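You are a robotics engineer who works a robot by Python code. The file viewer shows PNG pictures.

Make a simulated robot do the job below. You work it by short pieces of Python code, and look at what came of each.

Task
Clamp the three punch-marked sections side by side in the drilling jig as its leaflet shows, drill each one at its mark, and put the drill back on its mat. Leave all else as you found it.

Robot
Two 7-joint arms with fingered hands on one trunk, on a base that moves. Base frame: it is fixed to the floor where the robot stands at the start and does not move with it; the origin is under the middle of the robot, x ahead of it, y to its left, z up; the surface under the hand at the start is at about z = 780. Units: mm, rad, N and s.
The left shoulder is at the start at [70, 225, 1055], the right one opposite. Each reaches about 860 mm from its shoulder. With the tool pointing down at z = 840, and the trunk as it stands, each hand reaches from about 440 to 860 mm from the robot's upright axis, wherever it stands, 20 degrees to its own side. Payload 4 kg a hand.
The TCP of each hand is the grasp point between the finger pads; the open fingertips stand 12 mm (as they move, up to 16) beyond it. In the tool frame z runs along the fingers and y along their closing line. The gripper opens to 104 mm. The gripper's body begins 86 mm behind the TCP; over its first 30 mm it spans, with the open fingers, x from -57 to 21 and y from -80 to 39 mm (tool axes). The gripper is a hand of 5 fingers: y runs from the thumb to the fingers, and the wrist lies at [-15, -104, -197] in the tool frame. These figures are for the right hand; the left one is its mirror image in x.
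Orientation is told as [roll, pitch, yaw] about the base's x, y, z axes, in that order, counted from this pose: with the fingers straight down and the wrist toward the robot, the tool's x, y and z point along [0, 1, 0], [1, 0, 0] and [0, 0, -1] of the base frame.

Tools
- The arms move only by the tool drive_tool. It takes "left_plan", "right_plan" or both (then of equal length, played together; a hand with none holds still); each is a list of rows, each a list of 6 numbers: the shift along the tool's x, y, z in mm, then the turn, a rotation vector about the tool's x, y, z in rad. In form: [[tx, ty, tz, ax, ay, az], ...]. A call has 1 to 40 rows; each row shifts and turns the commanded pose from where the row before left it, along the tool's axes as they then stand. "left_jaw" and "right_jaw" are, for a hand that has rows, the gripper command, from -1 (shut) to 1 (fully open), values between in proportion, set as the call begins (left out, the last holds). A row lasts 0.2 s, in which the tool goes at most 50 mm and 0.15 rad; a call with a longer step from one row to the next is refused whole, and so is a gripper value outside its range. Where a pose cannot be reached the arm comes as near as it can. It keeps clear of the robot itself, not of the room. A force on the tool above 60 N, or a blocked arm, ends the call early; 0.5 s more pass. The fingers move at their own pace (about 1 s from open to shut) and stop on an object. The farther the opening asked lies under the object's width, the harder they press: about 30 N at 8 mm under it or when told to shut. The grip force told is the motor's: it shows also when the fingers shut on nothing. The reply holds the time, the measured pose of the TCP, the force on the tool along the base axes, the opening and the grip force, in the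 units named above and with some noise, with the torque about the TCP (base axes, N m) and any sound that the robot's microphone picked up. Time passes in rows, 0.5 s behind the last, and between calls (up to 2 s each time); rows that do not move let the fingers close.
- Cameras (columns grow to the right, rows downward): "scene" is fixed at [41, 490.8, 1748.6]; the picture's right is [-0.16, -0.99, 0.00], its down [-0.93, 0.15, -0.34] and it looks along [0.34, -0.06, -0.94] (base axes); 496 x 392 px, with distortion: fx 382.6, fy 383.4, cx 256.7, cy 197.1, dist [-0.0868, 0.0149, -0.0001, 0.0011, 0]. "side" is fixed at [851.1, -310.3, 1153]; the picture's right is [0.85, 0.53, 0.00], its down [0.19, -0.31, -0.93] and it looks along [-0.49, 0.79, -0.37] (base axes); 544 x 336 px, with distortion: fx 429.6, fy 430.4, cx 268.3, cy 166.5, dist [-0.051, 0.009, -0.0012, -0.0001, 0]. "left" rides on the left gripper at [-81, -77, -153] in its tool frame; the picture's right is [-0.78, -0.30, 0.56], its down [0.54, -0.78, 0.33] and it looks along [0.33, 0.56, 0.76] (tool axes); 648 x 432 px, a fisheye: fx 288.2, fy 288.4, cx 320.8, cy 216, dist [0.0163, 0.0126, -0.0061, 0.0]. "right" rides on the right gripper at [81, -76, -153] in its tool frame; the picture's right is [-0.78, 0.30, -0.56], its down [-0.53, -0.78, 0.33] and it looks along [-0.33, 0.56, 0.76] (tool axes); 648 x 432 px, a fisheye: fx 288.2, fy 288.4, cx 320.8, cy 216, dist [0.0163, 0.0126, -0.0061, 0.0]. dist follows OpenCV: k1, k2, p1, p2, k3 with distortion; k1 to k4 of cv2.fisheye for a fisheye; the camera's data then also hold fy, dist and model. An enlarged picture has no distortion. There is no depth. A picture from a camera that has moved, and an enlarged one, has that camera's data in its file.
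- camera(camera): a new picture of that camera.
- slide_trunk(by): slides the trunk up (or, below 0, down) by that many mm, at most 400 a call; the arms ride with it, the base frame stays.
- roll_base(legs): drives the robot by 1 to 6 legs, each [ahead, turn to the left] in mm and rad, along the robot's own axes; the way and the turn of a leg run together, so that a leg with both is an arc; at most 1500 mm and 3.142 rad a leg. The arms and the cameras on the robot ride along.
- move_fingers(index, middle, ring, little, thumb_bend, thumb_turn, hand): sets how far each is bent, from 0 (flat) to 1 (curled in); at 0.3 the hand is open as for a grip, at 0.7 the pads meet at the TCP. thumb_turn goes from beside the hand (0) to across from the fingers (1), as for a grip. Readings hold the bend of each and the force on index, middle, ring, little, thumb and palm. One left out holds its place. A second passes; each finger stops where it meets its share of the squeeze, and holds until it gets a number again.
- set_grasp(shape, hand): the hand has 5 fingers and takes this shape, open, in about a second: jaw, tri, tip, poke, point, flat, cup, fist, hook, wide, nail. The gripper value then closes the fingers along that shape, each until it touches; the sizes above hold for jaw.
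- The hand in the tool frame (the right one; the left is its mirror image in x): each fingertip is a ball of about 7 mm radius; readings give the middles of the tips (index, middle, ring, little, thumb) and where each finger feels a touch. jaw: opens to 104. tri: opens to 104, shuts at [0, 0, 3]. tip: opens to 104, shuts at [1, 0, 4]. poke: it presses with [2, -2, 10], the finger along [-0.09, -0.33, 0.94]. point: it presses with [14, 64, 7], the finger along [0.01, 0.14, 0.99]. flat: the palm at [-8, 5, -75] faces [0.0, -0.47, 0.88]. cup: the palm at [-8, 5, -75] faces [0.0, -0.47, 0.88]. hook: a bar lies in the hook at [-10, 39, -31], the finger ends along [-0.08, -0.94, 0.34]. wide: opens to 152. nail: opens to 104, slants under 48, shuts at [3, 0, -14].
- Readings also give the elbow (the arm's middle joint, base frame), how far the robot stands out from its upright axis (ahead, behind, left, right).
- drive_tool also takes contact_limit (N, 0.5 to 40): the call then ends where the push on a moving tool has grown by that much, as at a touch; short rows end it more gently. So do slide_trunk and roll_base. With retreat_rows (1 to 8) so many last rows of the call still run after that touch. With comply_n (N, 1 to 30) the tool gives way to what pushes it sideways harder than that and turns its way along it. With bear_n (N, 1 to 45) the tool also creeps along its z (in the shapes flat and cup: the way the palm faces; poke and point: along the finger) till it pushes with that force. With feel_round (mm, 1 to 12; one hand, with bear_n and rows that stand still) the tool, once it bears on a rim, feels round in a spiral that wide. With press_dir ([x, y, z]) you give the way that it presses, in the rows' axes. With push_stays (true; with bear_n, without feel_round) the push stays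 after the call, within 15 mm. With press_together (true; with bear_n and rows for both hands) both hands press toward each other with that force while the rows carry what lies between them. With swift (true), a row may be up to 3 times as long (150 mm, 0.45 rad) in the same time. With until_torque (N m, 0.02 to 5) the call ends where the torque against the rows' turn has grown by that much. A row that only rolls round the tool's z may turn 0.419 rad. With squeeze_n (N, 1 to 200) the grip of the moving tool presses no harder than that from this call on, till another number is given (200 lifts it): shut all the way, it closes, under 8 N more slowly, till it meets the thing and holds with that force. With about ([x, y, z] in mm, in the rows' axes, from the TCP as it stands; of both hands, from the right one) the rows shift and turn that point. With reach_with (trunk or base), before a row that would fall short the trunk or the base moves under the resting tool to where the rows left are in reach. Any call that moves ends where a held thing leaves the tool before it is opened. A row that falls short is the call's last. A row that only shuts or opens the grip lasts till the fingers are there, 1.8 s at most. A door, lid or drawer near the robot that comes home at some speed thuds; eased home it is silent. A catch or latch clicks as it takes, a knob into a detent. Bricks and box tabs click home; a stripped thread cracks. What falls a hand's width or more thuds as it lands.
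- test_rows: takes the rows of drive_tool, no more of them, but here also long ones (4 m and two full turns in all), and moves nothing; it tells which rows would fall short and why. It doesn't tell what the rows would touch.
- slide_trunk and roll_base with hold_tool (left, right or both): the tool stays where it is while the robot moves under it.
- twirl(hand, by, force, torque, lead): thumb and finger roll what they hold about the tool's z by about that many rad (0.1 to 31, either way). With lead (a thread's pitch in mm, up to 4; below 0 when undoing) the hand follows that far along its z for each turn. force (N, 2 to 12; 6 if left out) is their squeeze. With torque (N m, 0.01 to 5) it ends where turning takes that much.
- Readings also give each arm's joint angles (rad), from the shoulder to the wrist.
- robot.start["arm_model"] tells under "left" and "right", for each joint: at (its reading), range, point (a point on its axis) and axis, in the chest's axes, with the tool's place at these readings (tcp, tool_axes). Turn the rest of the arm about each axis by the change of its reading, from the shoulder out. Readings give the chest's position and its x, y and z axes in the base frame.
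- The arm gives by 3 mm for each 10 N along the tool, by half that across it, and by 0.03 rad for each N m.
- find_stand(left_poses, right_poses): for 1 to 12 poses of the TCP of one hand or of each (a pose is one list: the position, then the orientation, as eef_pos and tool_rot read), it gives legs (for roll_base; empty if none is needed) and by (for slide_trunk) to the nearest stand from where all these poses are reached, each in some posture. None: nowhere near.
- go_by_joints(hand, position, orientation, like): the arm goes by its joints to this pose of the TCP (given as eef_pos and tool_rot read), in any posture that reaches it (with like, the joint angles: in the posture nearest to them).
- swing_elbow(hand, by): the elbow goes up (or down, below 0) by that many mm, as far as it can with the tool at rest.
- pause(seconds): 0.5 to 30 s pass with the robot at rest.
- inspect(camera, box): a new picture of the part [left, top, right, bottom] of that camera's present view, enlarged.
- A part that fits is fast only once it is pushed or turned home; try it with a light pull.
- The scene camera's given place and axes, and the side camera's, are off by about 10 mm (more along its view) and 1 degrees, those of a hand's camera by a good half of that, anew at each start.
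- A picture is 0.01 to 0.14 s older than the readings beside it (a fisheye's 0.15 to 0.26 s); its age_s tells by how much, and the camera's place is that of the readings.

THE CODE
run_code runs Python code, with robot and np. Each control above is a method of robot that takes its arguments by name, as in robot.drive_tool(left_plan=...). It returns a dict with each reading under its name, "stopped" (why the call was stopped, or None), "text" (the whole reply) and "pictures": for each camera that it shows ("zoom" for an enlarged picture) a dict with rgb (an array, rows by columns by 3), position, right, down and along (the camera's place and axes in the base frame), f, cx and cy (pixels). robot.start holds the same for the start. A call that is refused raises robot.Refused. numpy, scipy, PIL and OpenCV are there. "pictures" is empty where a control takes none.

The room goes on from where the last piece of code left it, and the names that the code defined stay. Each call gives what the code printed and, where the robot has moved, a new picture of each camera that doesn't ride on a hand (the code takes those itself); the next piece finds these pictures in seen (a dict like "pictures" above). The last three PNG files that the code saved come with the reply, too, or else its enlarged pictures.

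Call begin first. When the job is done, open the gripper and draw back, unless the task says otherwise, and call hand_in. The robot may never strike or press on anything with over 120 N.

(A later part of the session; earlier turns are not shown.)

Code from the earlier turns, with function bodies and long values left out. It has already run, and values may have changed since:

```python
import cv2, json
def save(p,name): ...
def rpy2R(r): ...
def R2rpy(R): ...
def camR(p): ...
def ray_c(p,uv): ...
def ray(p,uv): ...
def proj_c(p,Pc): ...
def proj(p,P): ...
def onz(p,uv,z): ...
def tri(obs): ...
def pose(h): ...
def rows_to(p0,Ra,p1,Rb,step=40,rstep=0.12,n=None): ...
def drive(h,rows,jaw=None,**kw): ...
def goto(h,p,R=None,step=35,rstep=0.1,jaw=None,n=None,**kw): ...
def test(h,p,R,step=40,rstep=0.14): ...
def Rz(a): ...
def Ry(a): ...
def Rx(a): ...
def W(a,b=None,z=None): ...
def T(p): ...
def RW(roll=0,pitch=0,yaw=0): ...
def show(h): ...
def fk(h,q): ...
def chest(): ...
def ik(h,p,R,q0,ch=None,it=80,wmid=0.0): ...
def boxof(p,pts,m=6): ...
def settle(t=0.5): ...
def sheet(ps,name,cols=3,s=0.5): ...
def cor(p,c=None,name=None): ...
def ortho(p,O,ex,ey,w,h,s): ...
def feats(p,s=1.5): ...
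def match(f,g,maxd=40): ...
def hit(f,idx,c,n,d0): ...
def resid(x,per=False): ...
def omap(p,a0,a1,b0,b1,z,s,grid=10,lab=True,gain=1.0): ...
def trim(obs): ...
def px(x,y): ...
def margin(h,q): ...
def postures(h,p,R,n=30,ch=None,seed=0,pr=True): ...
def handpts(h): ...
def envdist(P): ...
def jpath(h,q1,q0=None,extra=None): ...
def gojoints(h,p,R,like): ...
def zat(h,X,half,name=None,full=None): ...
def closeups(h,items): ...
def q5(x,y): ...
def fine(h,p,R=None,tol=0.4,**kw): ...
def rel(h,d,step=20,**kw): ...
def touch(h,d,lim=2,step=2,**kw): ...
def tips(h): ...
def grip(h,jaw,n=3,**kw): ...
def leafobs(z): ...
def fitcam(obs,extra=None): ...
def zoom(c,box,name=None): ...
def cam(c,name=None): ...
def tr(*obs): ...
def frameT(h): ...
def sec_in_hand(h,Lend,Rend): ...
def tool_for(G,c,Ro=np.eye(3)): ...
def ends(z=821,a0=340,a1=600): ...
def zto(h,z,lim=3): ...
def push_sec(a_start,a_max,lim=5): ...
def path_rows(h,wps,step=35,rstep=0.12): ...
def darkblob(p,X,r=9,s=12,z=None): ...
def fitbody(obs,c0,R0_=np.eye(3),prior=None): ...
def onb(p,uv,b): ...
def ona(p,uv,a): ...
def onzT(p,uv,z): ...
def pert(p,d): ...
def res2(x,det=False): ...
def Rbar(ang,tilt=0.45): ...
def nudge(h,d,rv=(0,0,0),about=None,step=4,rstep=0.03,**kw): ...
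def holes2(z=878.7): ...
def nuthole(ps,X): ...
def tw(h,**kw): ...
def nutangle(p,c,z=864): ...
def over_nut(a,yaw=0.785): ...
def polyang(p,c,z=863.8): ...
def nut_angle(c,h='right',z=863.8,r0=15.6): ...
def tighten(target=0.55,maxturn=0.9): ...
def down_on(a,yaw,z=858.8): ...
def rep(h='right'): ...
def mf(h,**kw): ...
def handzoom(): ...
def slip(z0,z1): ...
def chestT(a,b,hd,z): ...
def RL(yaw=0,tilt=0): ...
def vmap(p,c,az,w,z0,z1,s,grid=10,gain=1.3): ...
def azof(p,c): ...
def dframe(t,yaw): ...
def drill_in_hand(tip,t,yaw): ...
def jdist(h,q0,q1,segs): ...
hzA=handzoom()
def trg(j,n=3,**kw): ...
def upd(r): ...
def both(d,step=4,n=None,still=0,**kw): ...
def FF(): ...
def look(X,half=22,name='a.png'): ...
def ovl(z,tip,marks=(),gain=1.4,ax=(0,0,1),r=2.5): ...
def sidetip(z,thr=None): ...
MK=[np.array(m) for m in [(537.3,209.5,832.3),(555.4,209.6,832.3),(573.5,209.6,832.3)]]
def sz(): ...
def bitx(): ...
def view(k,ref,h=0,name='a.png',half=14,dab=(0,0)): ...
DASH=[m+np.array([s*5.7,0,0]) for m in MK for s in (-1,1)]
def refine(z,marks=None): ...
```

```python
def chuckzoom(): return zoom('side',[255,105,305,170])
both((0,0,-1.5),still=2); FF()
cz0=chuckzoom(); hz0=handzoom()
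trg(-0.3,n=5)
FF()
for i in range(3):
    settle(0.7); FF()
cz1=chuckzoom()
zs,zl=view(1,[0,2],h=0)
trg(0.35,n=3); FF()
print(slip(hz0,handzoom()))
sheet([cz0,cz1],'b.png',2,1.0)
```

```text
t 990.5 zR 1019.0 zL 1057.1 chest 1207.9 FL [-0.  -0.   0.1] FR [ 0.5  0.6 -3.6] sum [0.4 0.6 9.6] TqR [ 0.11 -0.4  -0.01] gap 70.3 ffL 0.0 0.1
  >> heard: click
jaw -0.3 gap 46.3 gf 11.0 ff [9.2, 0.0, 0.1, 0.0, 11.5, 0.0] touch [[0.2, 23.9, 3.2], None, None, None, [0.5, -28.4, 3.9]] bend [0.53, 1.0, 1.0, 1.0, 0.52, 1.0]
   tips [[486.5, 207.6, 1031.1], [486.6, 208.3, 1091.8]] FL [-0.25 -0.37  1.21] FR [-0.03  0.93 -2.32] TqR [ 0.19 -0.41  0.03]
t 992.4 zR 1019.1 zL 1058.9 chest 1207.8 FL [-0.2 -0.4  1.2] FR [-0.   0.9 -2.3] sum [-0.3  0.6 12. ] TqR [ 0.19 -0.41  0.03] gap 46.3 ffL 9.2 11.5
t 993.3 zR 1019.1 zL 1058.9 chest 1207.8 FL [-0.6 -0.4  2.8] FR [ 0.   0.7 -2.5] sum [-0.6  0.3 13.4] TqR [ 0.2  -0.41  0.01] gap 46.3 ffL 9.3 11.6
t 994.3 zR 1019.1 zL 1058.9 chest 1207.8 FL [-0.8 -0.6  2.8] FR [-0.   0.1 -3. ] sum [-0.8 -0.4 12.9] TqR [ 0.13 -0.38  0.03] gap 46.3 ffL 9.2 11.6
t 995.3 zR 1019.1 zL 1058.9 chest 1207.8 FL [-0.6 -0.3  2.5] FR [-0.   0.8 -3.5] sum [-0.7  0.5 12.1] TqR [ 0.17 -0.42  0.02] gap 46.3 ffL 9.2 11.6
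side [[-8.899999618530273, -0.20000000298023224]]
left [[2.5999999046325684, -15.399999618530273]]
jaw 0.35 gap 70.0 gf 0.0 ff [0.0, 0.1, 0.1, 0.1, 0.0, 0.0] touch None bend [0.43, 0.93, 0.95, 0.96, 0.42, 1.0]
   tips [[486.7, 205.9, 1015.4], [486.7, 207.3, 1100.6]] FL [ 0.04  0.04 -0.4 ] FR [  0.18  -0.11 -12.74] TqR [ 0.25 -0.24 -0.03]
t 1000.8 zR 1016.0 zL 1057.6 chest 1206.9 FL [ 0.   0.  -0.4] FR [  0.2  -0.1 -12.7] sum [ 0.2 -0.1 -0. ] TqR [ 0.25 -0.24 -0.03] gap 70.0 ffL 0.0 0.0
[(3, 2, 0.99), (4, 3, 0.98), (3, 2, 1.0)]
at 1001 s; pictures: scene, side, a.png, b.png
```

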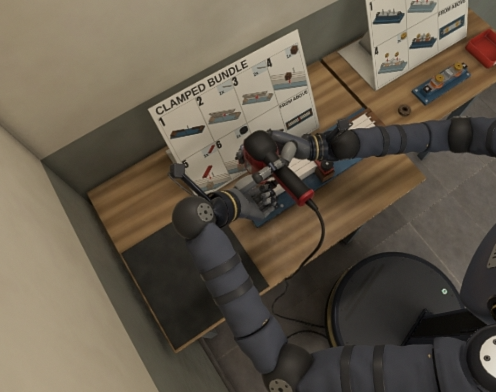

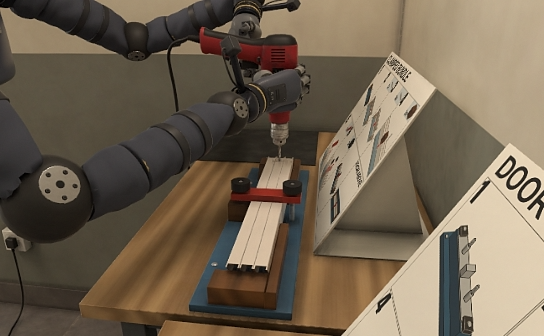

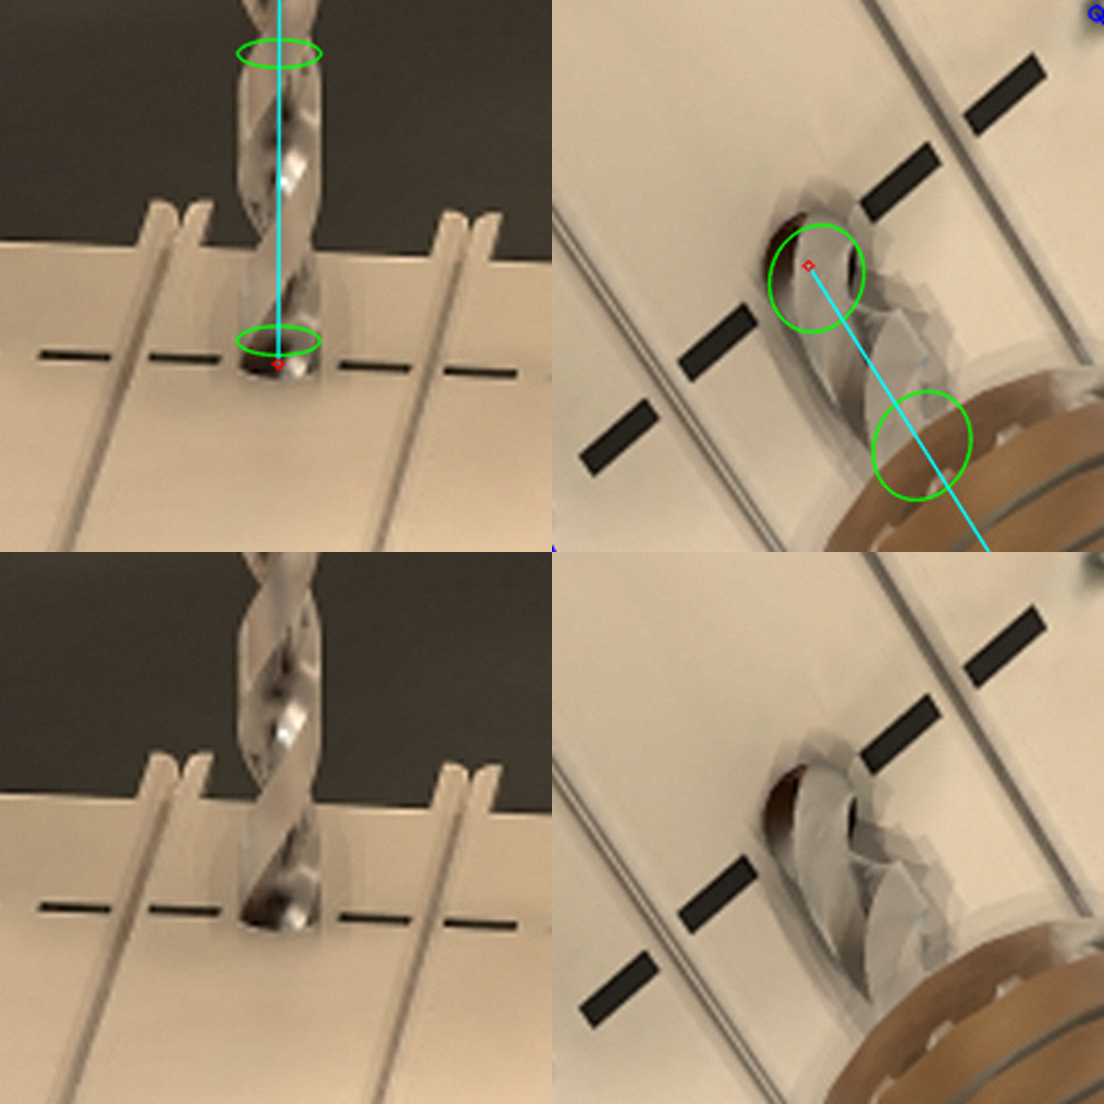

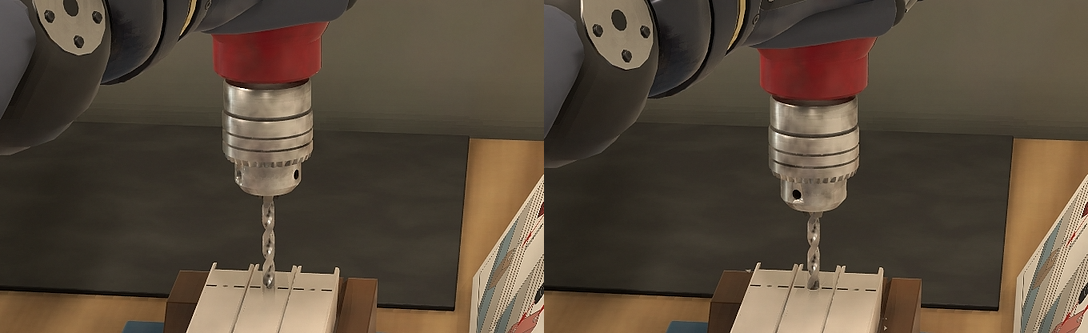

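```python
both((0,0,-5),step=1.5,contact_limit=2.5); settle(0.5); FF()
cz2=chuckzoom()
both((0,0,24),step=3,contact_limit=6); settle(0.5); FF()
cz3=chuckzoom(); sheet([cz2,cz3],'b.png',2,1.0)
zs,zl=look((556,209.7,837),22,'a.png'); print(bitx(), slip(hzA,handzoom())); show('right')
```

```text
t 1002.6 zR 1011.2 zL 1052.4 chest 1206.9 FL [-0.3 -0.2  0.1] FR [ -0.1  -0.3 -13.1] sum [-0.4 -0.5  0.1] TqR [ 0.22 -0.29  0.01] gap 70.0 ffL 0.1 0.0
t 1005.5 zR 1035.9 zL 1076.8 chest 1206.9 FL [-0.1  0.2  0.1] FR [ -0.1   0.5 -12.8] sum [-0.2  0.7  0.4] TqR [ 0.26 -0.27 -0.01] gap 70.0 ffL 0.1 0.0
555.35 [(3, 0, 0.99), (2, 2, 0.98), (3, 1, 0.94)]
right T [ 545.05  230.69 1035.9 ] rpyT [1.634, -0.081, 0.215] F [  0.62   0.16 -13.6 ] Tq [ 0.26 -0.27 -0.01] gap 52.4 ff [11.0, 8.7, 1.4, 7.5, 28.7, 0.1] q [0.667, 0.237, -0.923, 1.513, 0.237, -0.089, 1.963] elb [ 356.44 -262.67  957.1 ]
at 1005 s; pictures: scene, side, b.png, a.png
```

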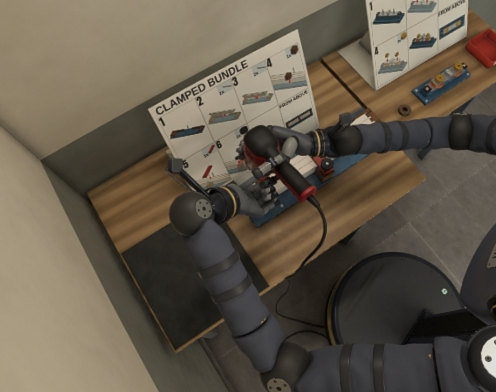

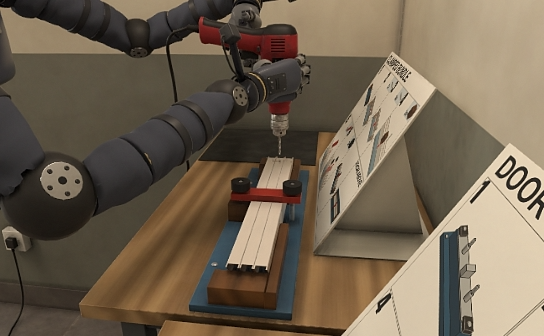

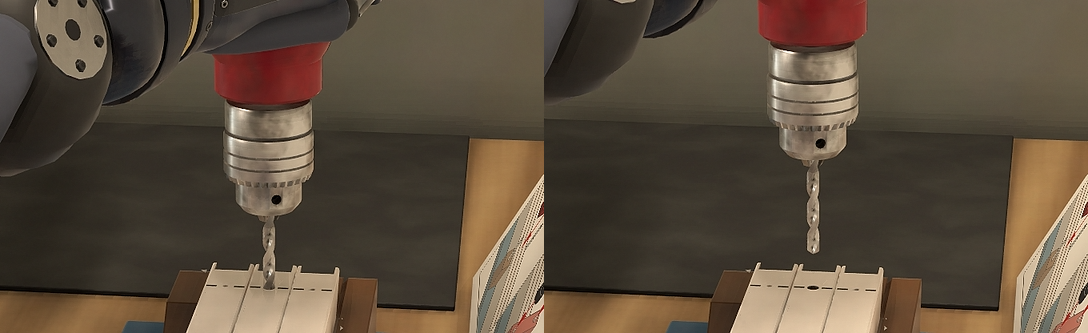

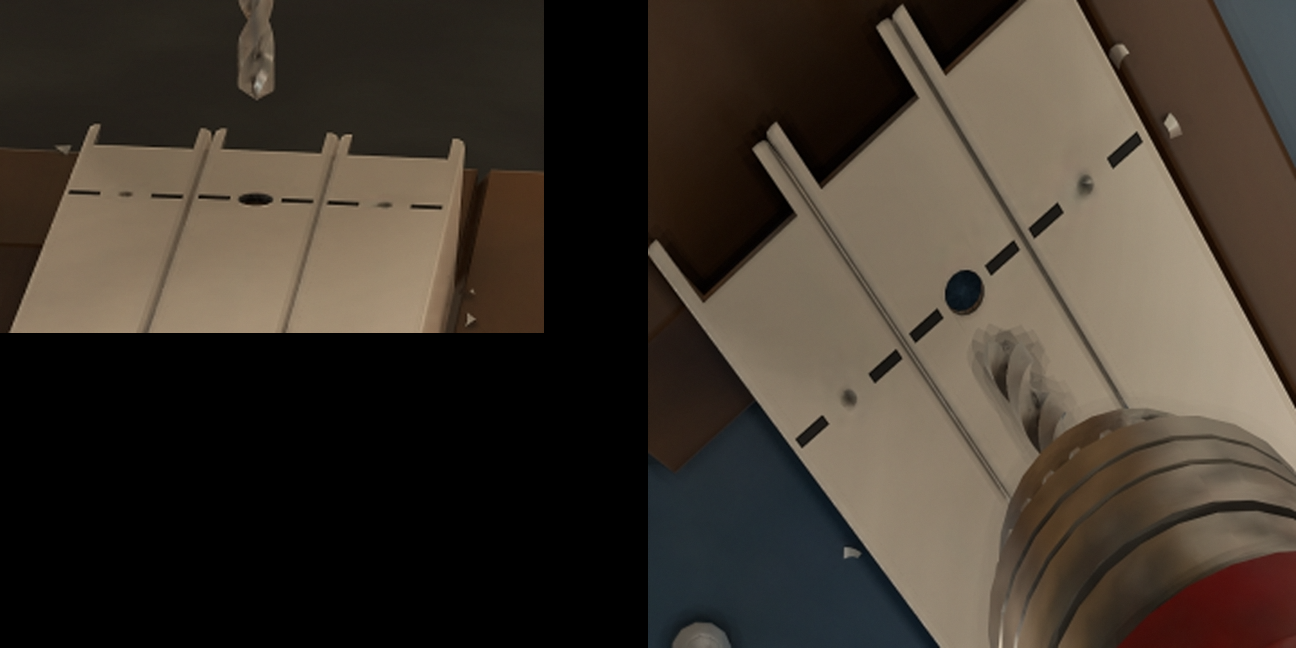

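```python
both((-18.1,0,0),step=4,still=2); print(bitx())
both((0,0,-11.5),step=3,still=2,contact_limit=3); FF()
zs,zl=view(0,[2],h=3.0)
```

```text
537.55
t 1008.9 zR 1023.4 zL 1063.5 chest 1206.9 FL [ 0.1 -0.1 -0.1] FR [ -0.1  -0.1 -13.4] sum [ 0.1 -0.2 -0.4] TqR [ 0.26 -0.27  0.  ] gap 70.0 ffL 0.1 0.0
side [[-9.0, -0.30000001192092896]]
left [[11.199999809265137, -17.799999237060547]]
at 1009 s; pictures: scene, side, a.png
```

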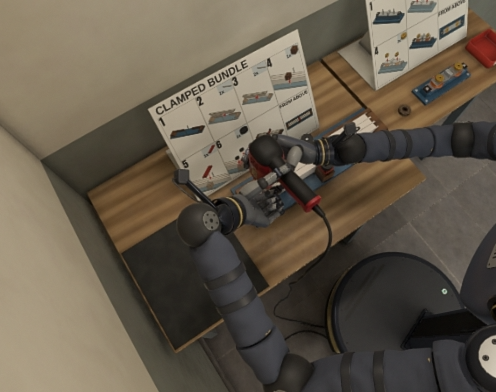

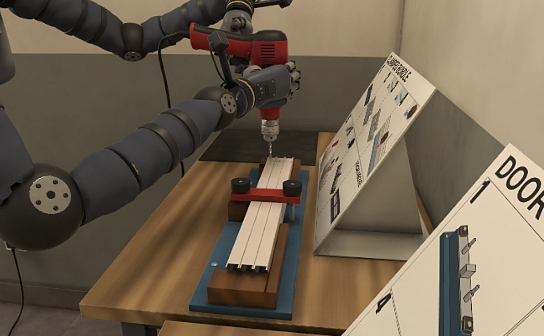

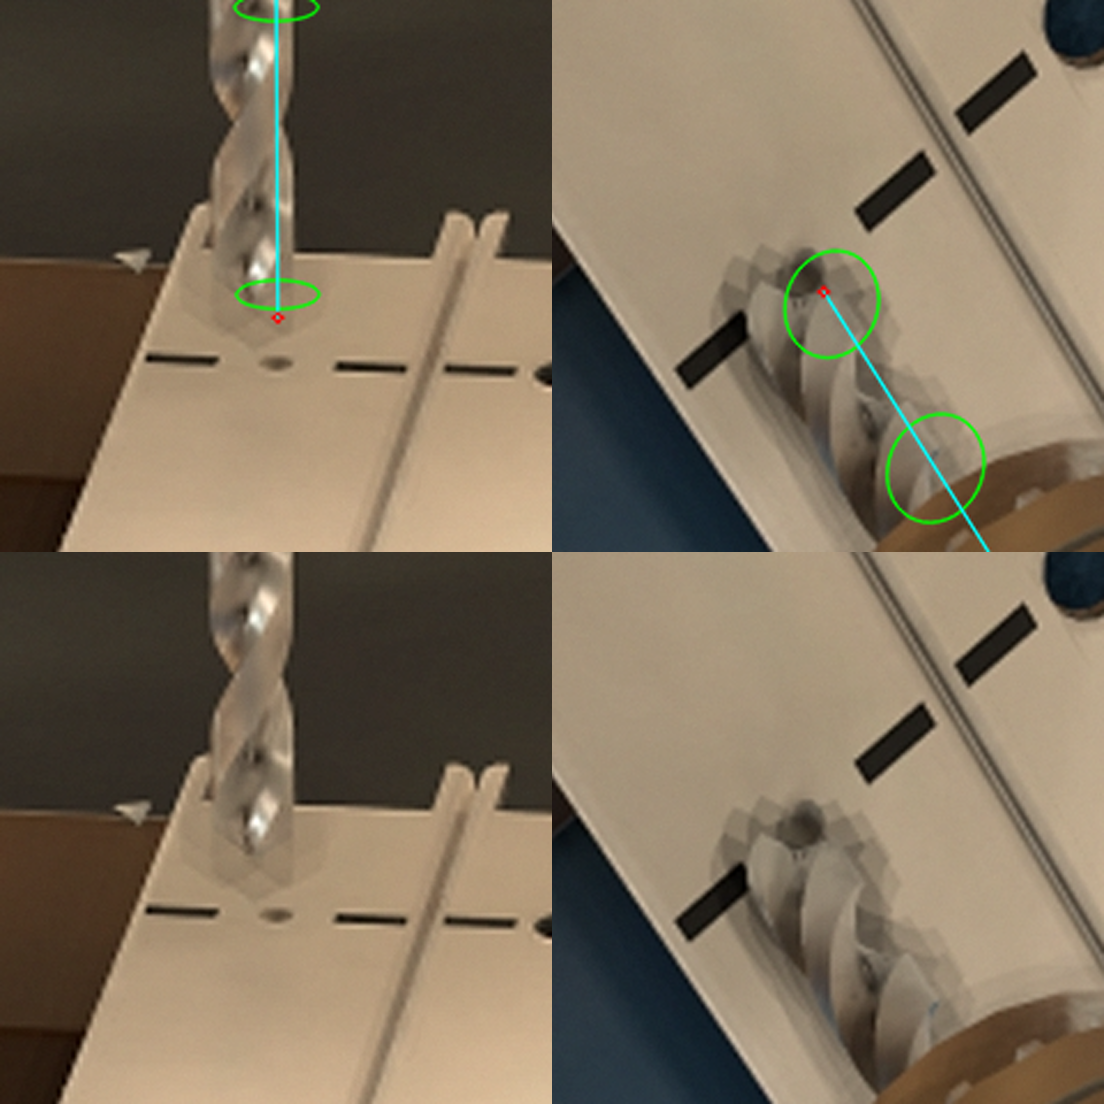

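```python
both((1.3,-0.3,-1.5),still=2); FF()
zs,zl=view(0,[2],h=1.6)
```

```text
t 1009.6 zR 1022.4 zL 1062.9 chest 1206.9 FL [-0.2  0.   0.2] FR [  0.2   0.2 -13.3] sum [0.1 0.2 0. ] TqR [ 0.29 -0.28  0.02] gap 70.0 ffL 0.0 0.0
side [[-9.0, -0.4000000059604645]]
left [[6.800000190734863, -8.100000381469727]]
at 1010 s; pictures: scene, side, a.png
```

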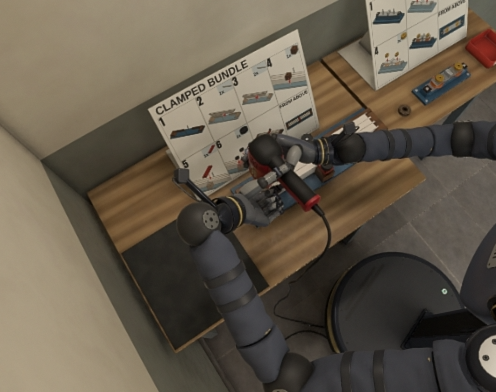

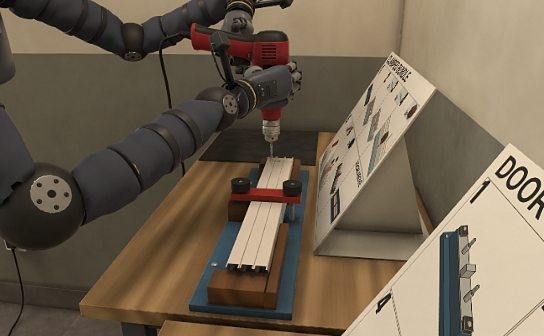

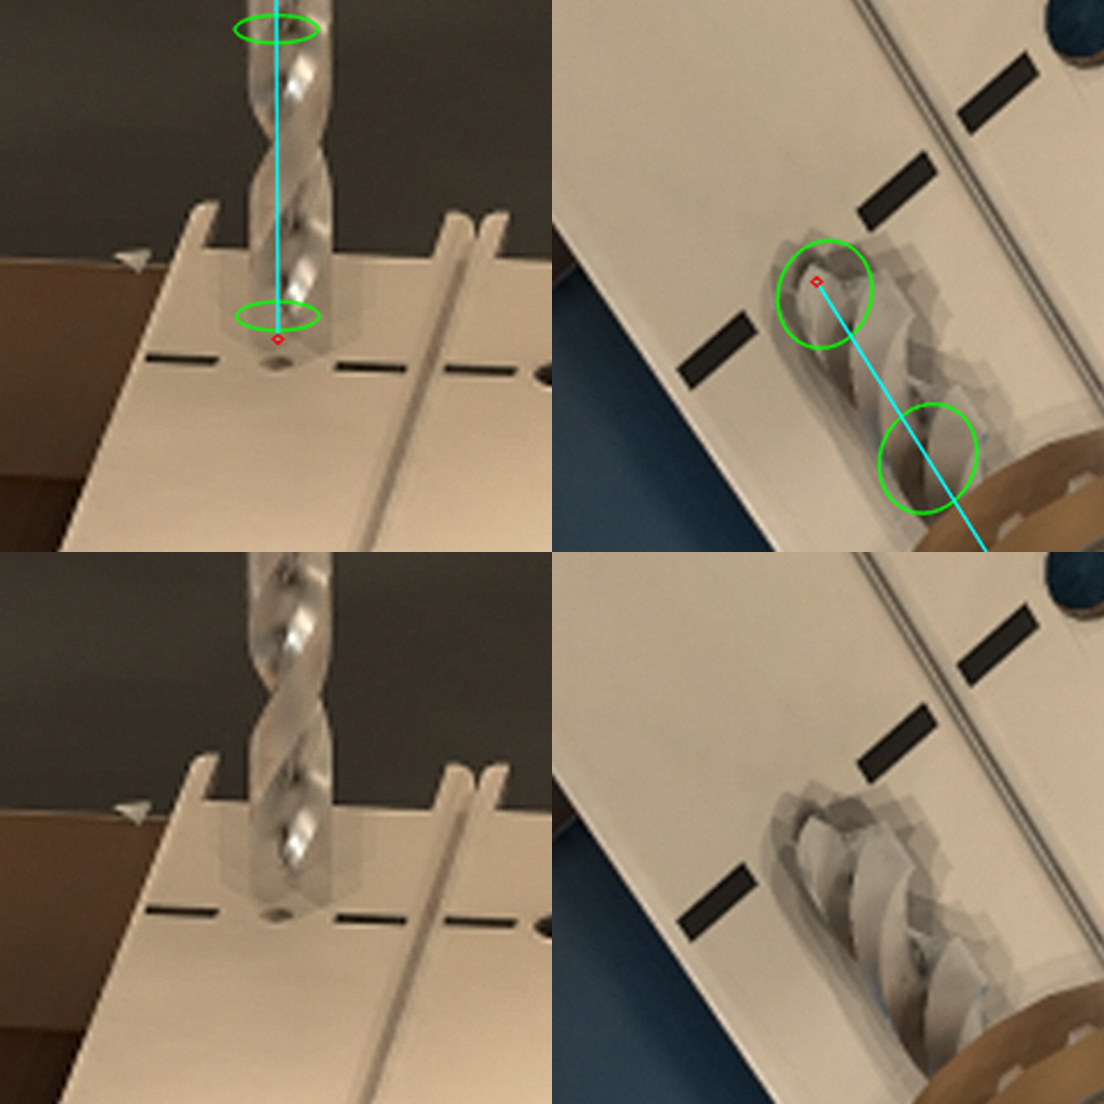

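```python
both((-0.5,0.35,-0.4),still=2); FF()
zs,zl=view(0,[2],h=1.8)
```

```text
t 1010.6 zR 1021.7 zL 1063.9 chest 1206.9 FL [ 0.  -0.2  0.1] FR [ -0.4  -0.  -12.9] sum [-0.4 -0.3  0.3] TqR [ 0.3  -0.27 -0.03] gap 70.0 ffL 0.0 0.0
side [[-9.0, -0.30000001192092896]]
left [[14.0, -9.800000190734863]]
at 1011 s; pictures: scene, side, a.png
```

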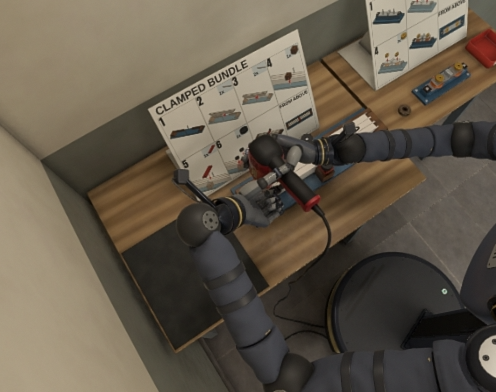

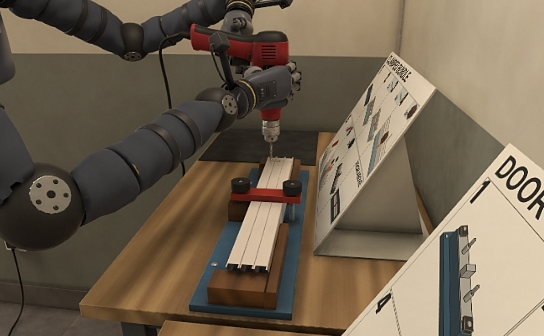

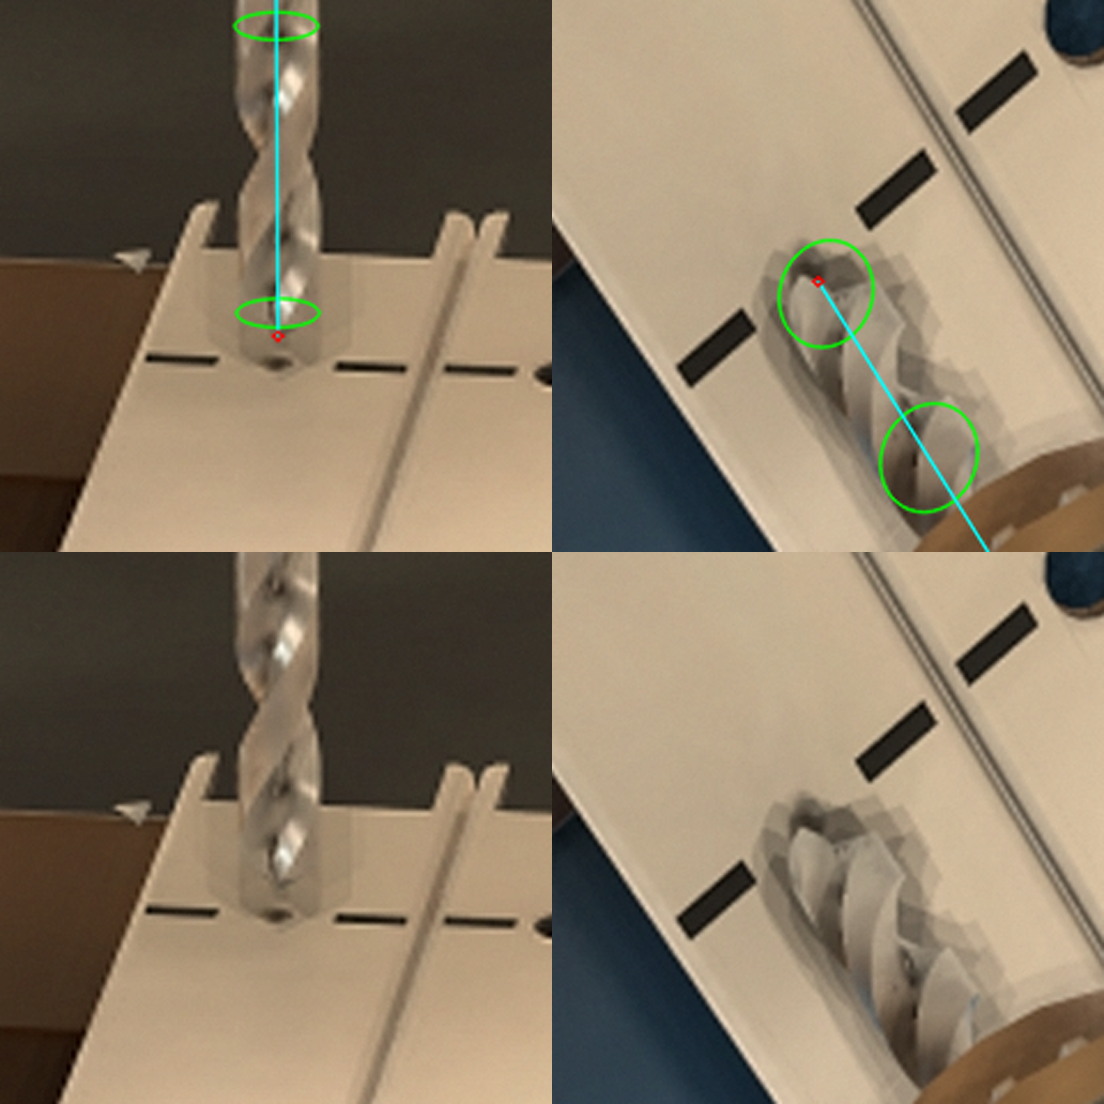

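```python
both((0,0.6,0),still=2); FF()
zs,zl=view(0,[2],h=1.8)
```

```text
t 1011.3 zR 1021.9 zL 1063.7 chest 1206.9 FL [-0.  -0.2  0.1] FR [ -0.2   0.4 -13.3] sum [-0.3  0.1 -0.1] TqR [ 0.31 -0.29 -0.03] gap 70.0 ffL 0.0 0.1
side [[-9.0, -0.30000001192092896]]
left [[13.399999618530273, -11.699999809265137]]
at 1011 s; pictures: scene, side, a.png
```

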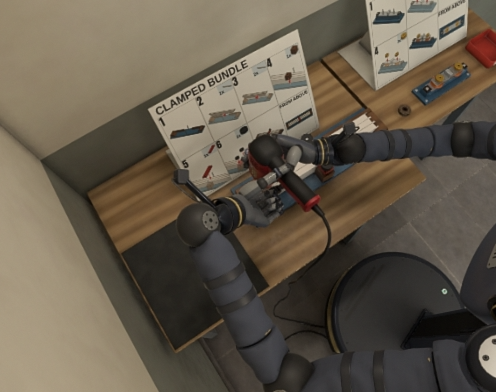

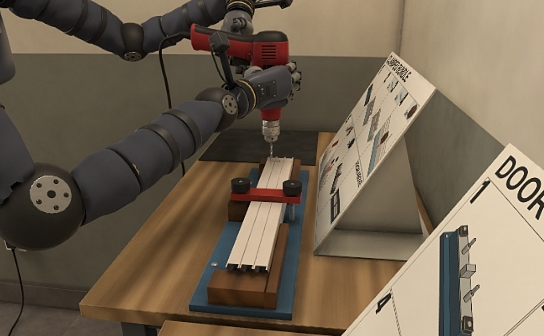

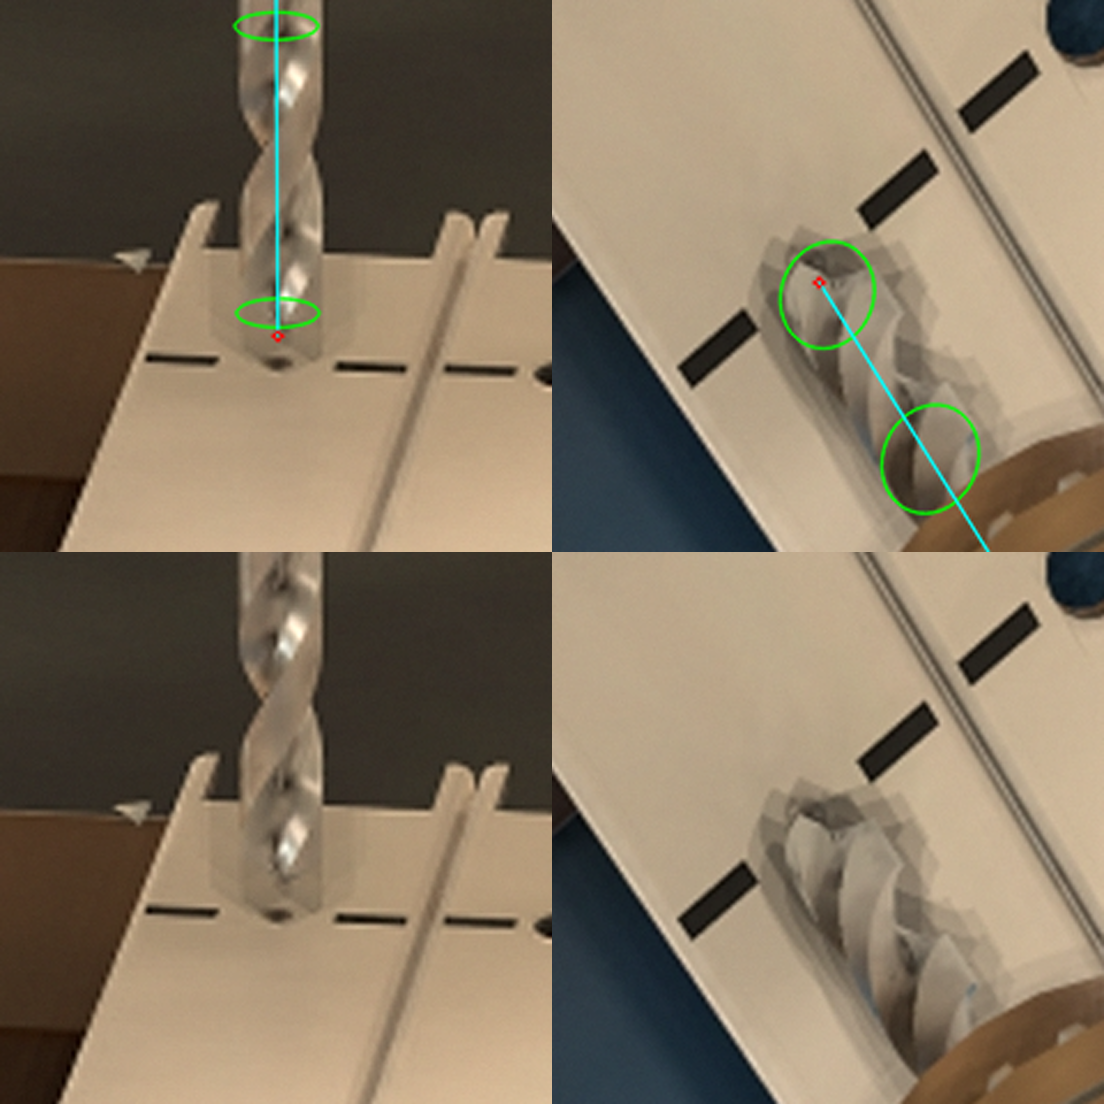

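```python
for i in range(5):
    upd(robot.slide_trunk(by=-1.0)); settle(0.5); f=FF()
    if f[2]>3.5: break
zs,zl=view(0,[2],h=0)
```

```text
t 1012.7 zR 1021.7 zL 1062.5 chest 1206.9 FL [-0.1 -0.1  0.1] FR [  0.3   0.  -12.9] sum [ 0.2 -0.1  0.3] TqR [ 0.23 -0.25 -0.01] gap 70.0 ffL 0.0 0.1
t 1014.0 zR 1020.9 zL 1061.0 chest 1204.1 FL [ 0.2  0.1 -0.5] FR [ -0.1   0.1 -12.5] sum [0.1 0.2 0.1] TqR [ 0.26 -0.32 -0.01] gap 70.0 ffL 0.1 0.0
t 1015.1 zR 1020.3 zL 1061.2 chest 1204.1 FL [ 0.   0.1 -0.2] FR [  0.2   0.1 -10.2] sum [0.2 0.3 2.7] TqR [ 0.22 -0.31  0.  ] gap 70.0 ffL 0.0 0.0
t 1016.1 zR 1020.1 zL 1060.5 chest 1205.0 FL [0.4 0.1 0.2] FR [ 0.3  0.6 -7.4] sum [0.7 0.7 5.9] TqR [ 0.24 -0.43 -0.02] gap 70.0 ffL 0.0 0.0
side [[-9.0, -0.30000001192092896]]
left [[8.699999809265137, -11.100000381469727]]
at 1016 s; pictures: scene, side, a.png
```

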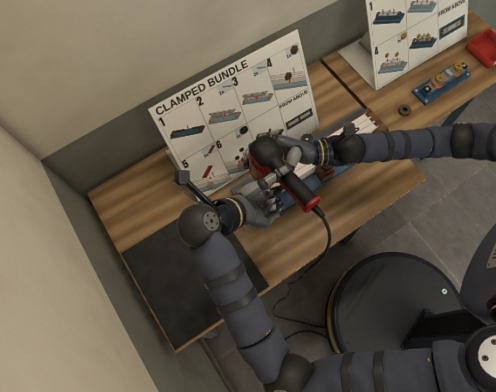

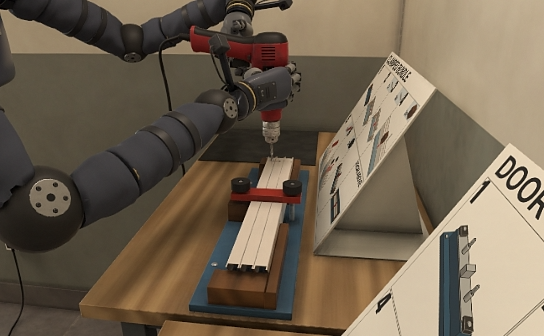

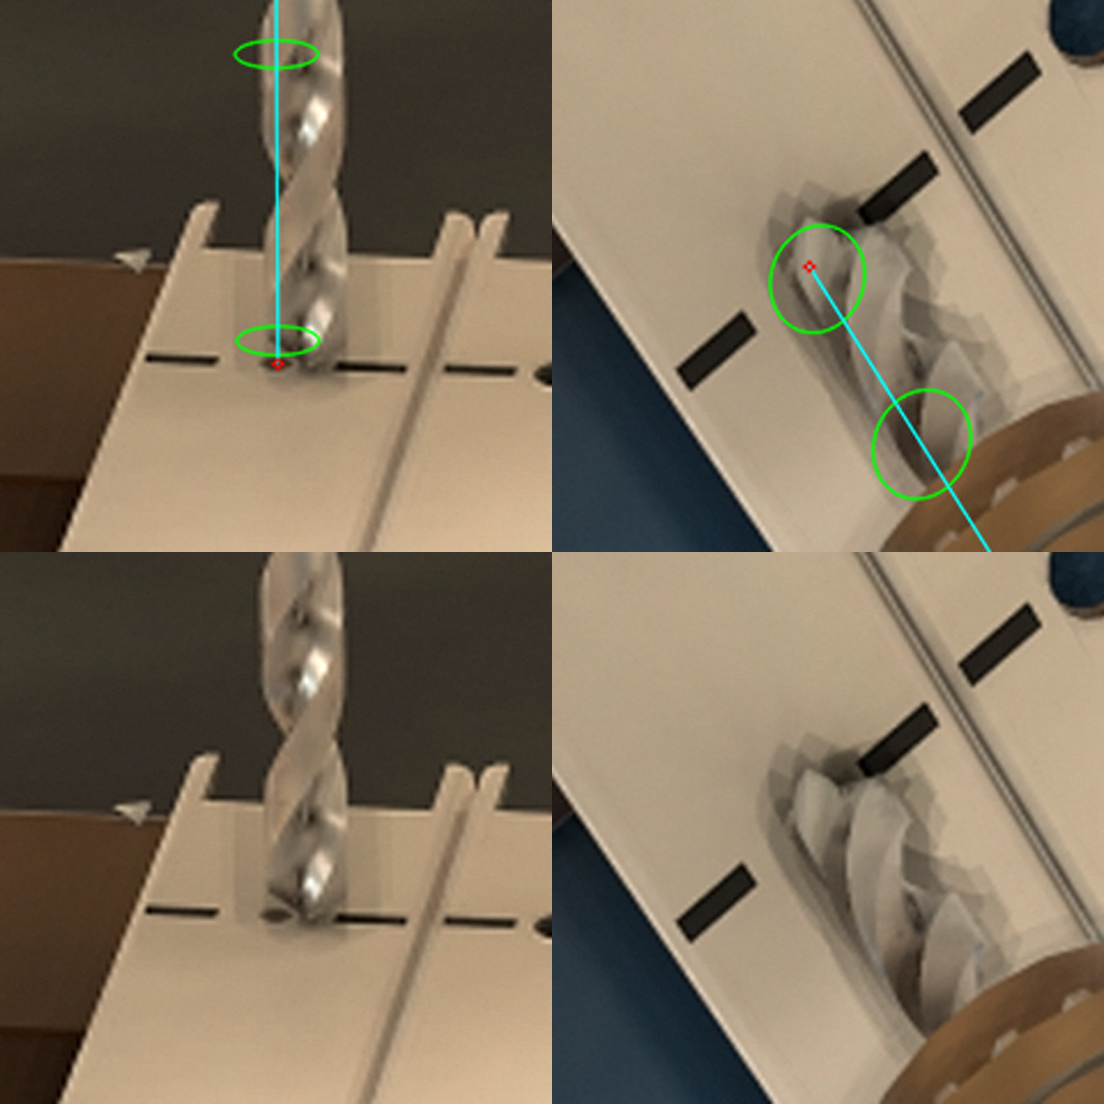

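```python
both((0,0,3.0),still=1); both((-1.5,0,0),still=2); FF()
zs,zl=view(0,[2],h=1.0)
```

```text
t 1017.8 zR 1021.6 zL 1063.6 chest 1204.9 FL [-0.4 -0.1  0.2] FR [ -0.1   0.1 -13. ] sum [-0.5  0.   0.3] TqR [ 0.29 -0.3  -0.03] gap 70.0 ffL 0.0 0.0
side [[-9.0, -0.4000000059604645]]
left [[2.9000000953674316, -19.0]]
at 1018 s; pictures: scene, side, a.png
```

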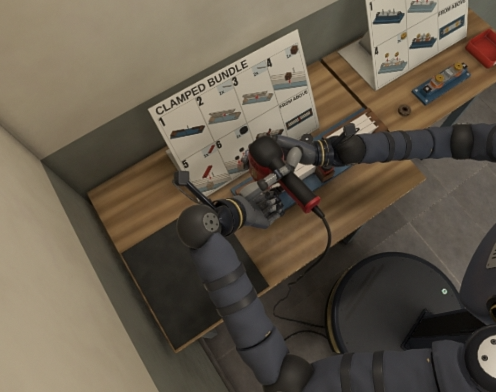

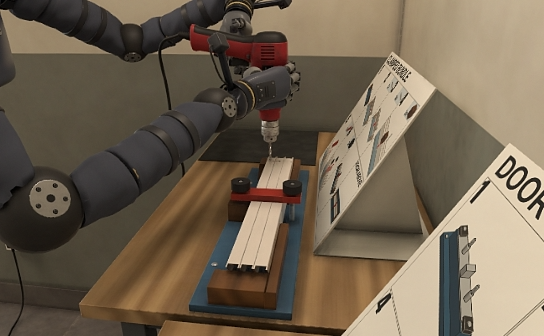

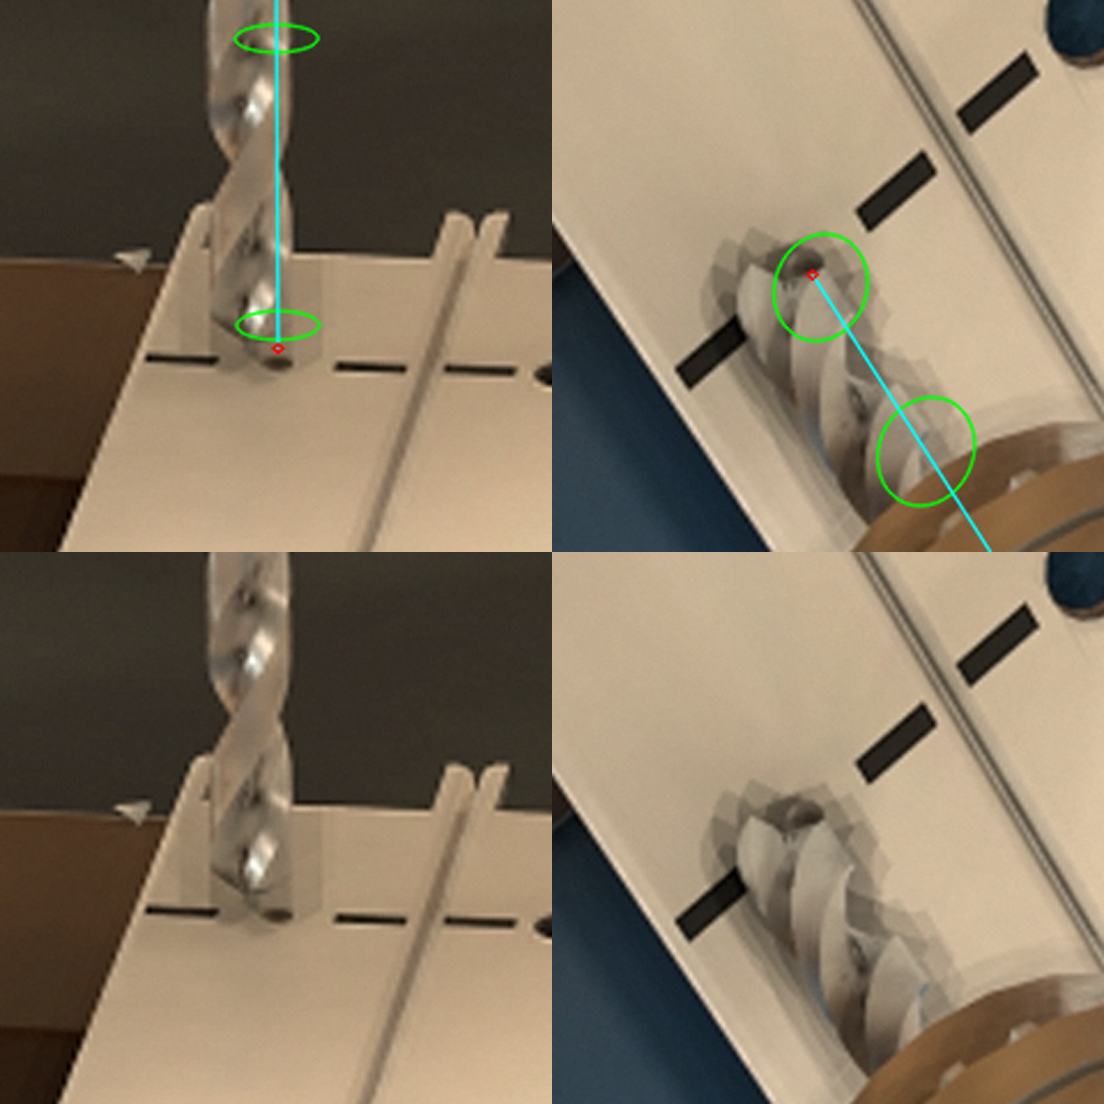

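```python
def regpics(k):
    zs,zl=look(MK[k]+[0,0,4],14,None)
    for z in (zs,zl):
        sh=refine(z); z['cx']+=sh[0,0]; z['cy']+=sh[0,1]
    return zs,zl
def mkref(pics,k,off,hs=(14,8)):
    ref=[]
    for z,h,(wx,wy) in zip(pics,hs,((24,40),(26,30))):
        X=MK[k]+np.array(off)+[0,0,h]; u=proj(cor(z),W(X))[0]; ui=np.round(u).astype(int)
        g=cv2.cvtColor(z['rgb'],cv2.COLOR_RGB2GRAY); ref.append((g[ui[1]-wy:ui[1]+wy+1,ui[0]-wx:ui[0]+wx+1].copy(),u-ui,h,wx,wy))
    return ref
def meas(k,ref,pics=None):
    pics=pics or regpics(k); A=np.zeros((3,3)); B=np.zeros(3); sc=[]
    for z,(t,fr,h,wx,wy) in zip(pics,ref):
        p=cor(z); g=cv2.cvtColor(z['rgb'],cv2.COLOR_RGB2GRAY); u=np.round(proj(p,W(MK[k]+[0,0,h+1]))[0]).astype(int); S=40
        gp=np.pad(g,150,mode='edge'); w=gp[u[1]+150-wy-S:u[1]+150+wy+S+1,u[0]+150-wx-S:u[0]+150+wx+S+1]
        c=cv2.matchTemplate(w,t,cv2.TM_CCOEFF_NORMED); _,v,_,(x,y)=cv2.minMaxLoc(c[1:-1,1:-1]); x+=1;y+=1
        sub=lambda a,b,cc:0.5*(a-cc)/(a-2*b+cc)
        uv=u+np.array([x+sub(c[y,x-1],c[y,x],c[y,x+1])-S,y+sub(c[y-1,x],c[y,x],c[y+1,x])-S])+fr
        o,d=ray(p,uv); o=T(o)-[0,0,h]; d=T(d); d/=np.linalg.norm(d); P=np.eye(3)-np.outer(d,d); A+=P; B+=P@o; sc.append(round(v,2))
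    return np.linalg.solve(A,B)-MK[k],sc
REF=mkref((zs,zl),0,(-1.5,0.5,1.1)); print(meas(0,REF,(zs,zl)), meas(0,REF))
def land(k,ref,tries=12,tol=0.45):
    for i in range(tries):
        e,sc=meas(k,ref); print(' hover',np.round(e,2),sc)
        if min(sc)<0.6: return False
        if np.hypot(e[0],e[1])>0.6 or e[2]>1.8:
            both((-0.6*e[0],-0.6*e[1],min(0.0,1.0-e[2]) if e[2]>1.3 else (0.5 if e[2]<0.5 else 0)),still=2); continue
        both((-0.4*e[0],-0.4*e[1],-(max(e[2],0)+1.4)),still=3); f=FF(); e,sc=meas(k,ref); print(' landed',np.round(e,2),sc)
        if np.hypot(e[0],e[1])<tol and f[2]>1.5: return True
        if f[2]>1.0: both((0,0,0.9+f[2]/3.0),still=2)
    return False
ok=land(0,REF); print(ok)
zs,zl=view(0,[2],h=0)
```

```text
(array([-1.5,  0.5,  1.1]), [1.0, 1.0]) (array([-1.5,  0.5,  1.1]), [1.0, 1.0])
 hover [-1.5  0.5  1.1] [1.0, 1.0]
 hover [ 0.55 -0.47  1.6 ] [0.95, 0.97]
 hover [-0.1   0.55  0.22] [0.95, 0.98]
t 1020.4 zR 1020.1 zL 1060.4 chest 1204.3 FL [ 0.1 -0.1 -0. ] FR [ -0.3   0.2 -10.2] sum [-0.3  0.1  2.8] TqR [ 0.22 -0.3  -0.01] gap 70.0 ffL 0.0 0.1
 landed [ 0.5  -0.22  0.21] [0.95, 0.96]
 hover [ 0.48 -0.3   0.28] [0.95, 0.96]
t 1022.0 zR 1020.2 zL 1060.8 chest 1204.3 FL [-0.2 -0.3 -0.1] FR [  0.5  -0.3 -10.6] sum [ 0.3 -0.6  2.4] TqR [ 0.21 -0.31  0.01] gap 70.0 ffL 0.1 0.0
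 landed [ 0.39 -0.76  0.26] [0.95, 0.96]
 hover [ 0.32 -0.63  0.35] [0.95, 0.97]
 hover [0.64 0.01 0.97] [0.95, 0.98]
 hover [0.13 0.29 1.11] [0.96, 0.98]
t 1025.5 zR 1021.6 zL 1058.6 chest 1204.3 FL [-0.   0.1  0.2] FR [  0.2   0.1 -10.6] sum [0.2 0.2 2.8] TqR [ 0.26 -0.37  0.02] gap 70.0 ffL 0.0 0.0
 landed [-0.27 -0.33  0.23] [0.95, 0.98]
True
side [[-9.100000381469727, -0.30000001192092896]]
left [[15.600000381469727, -14.399999618530273]]
at 1026 s; pictures: scene, side, a.png
```

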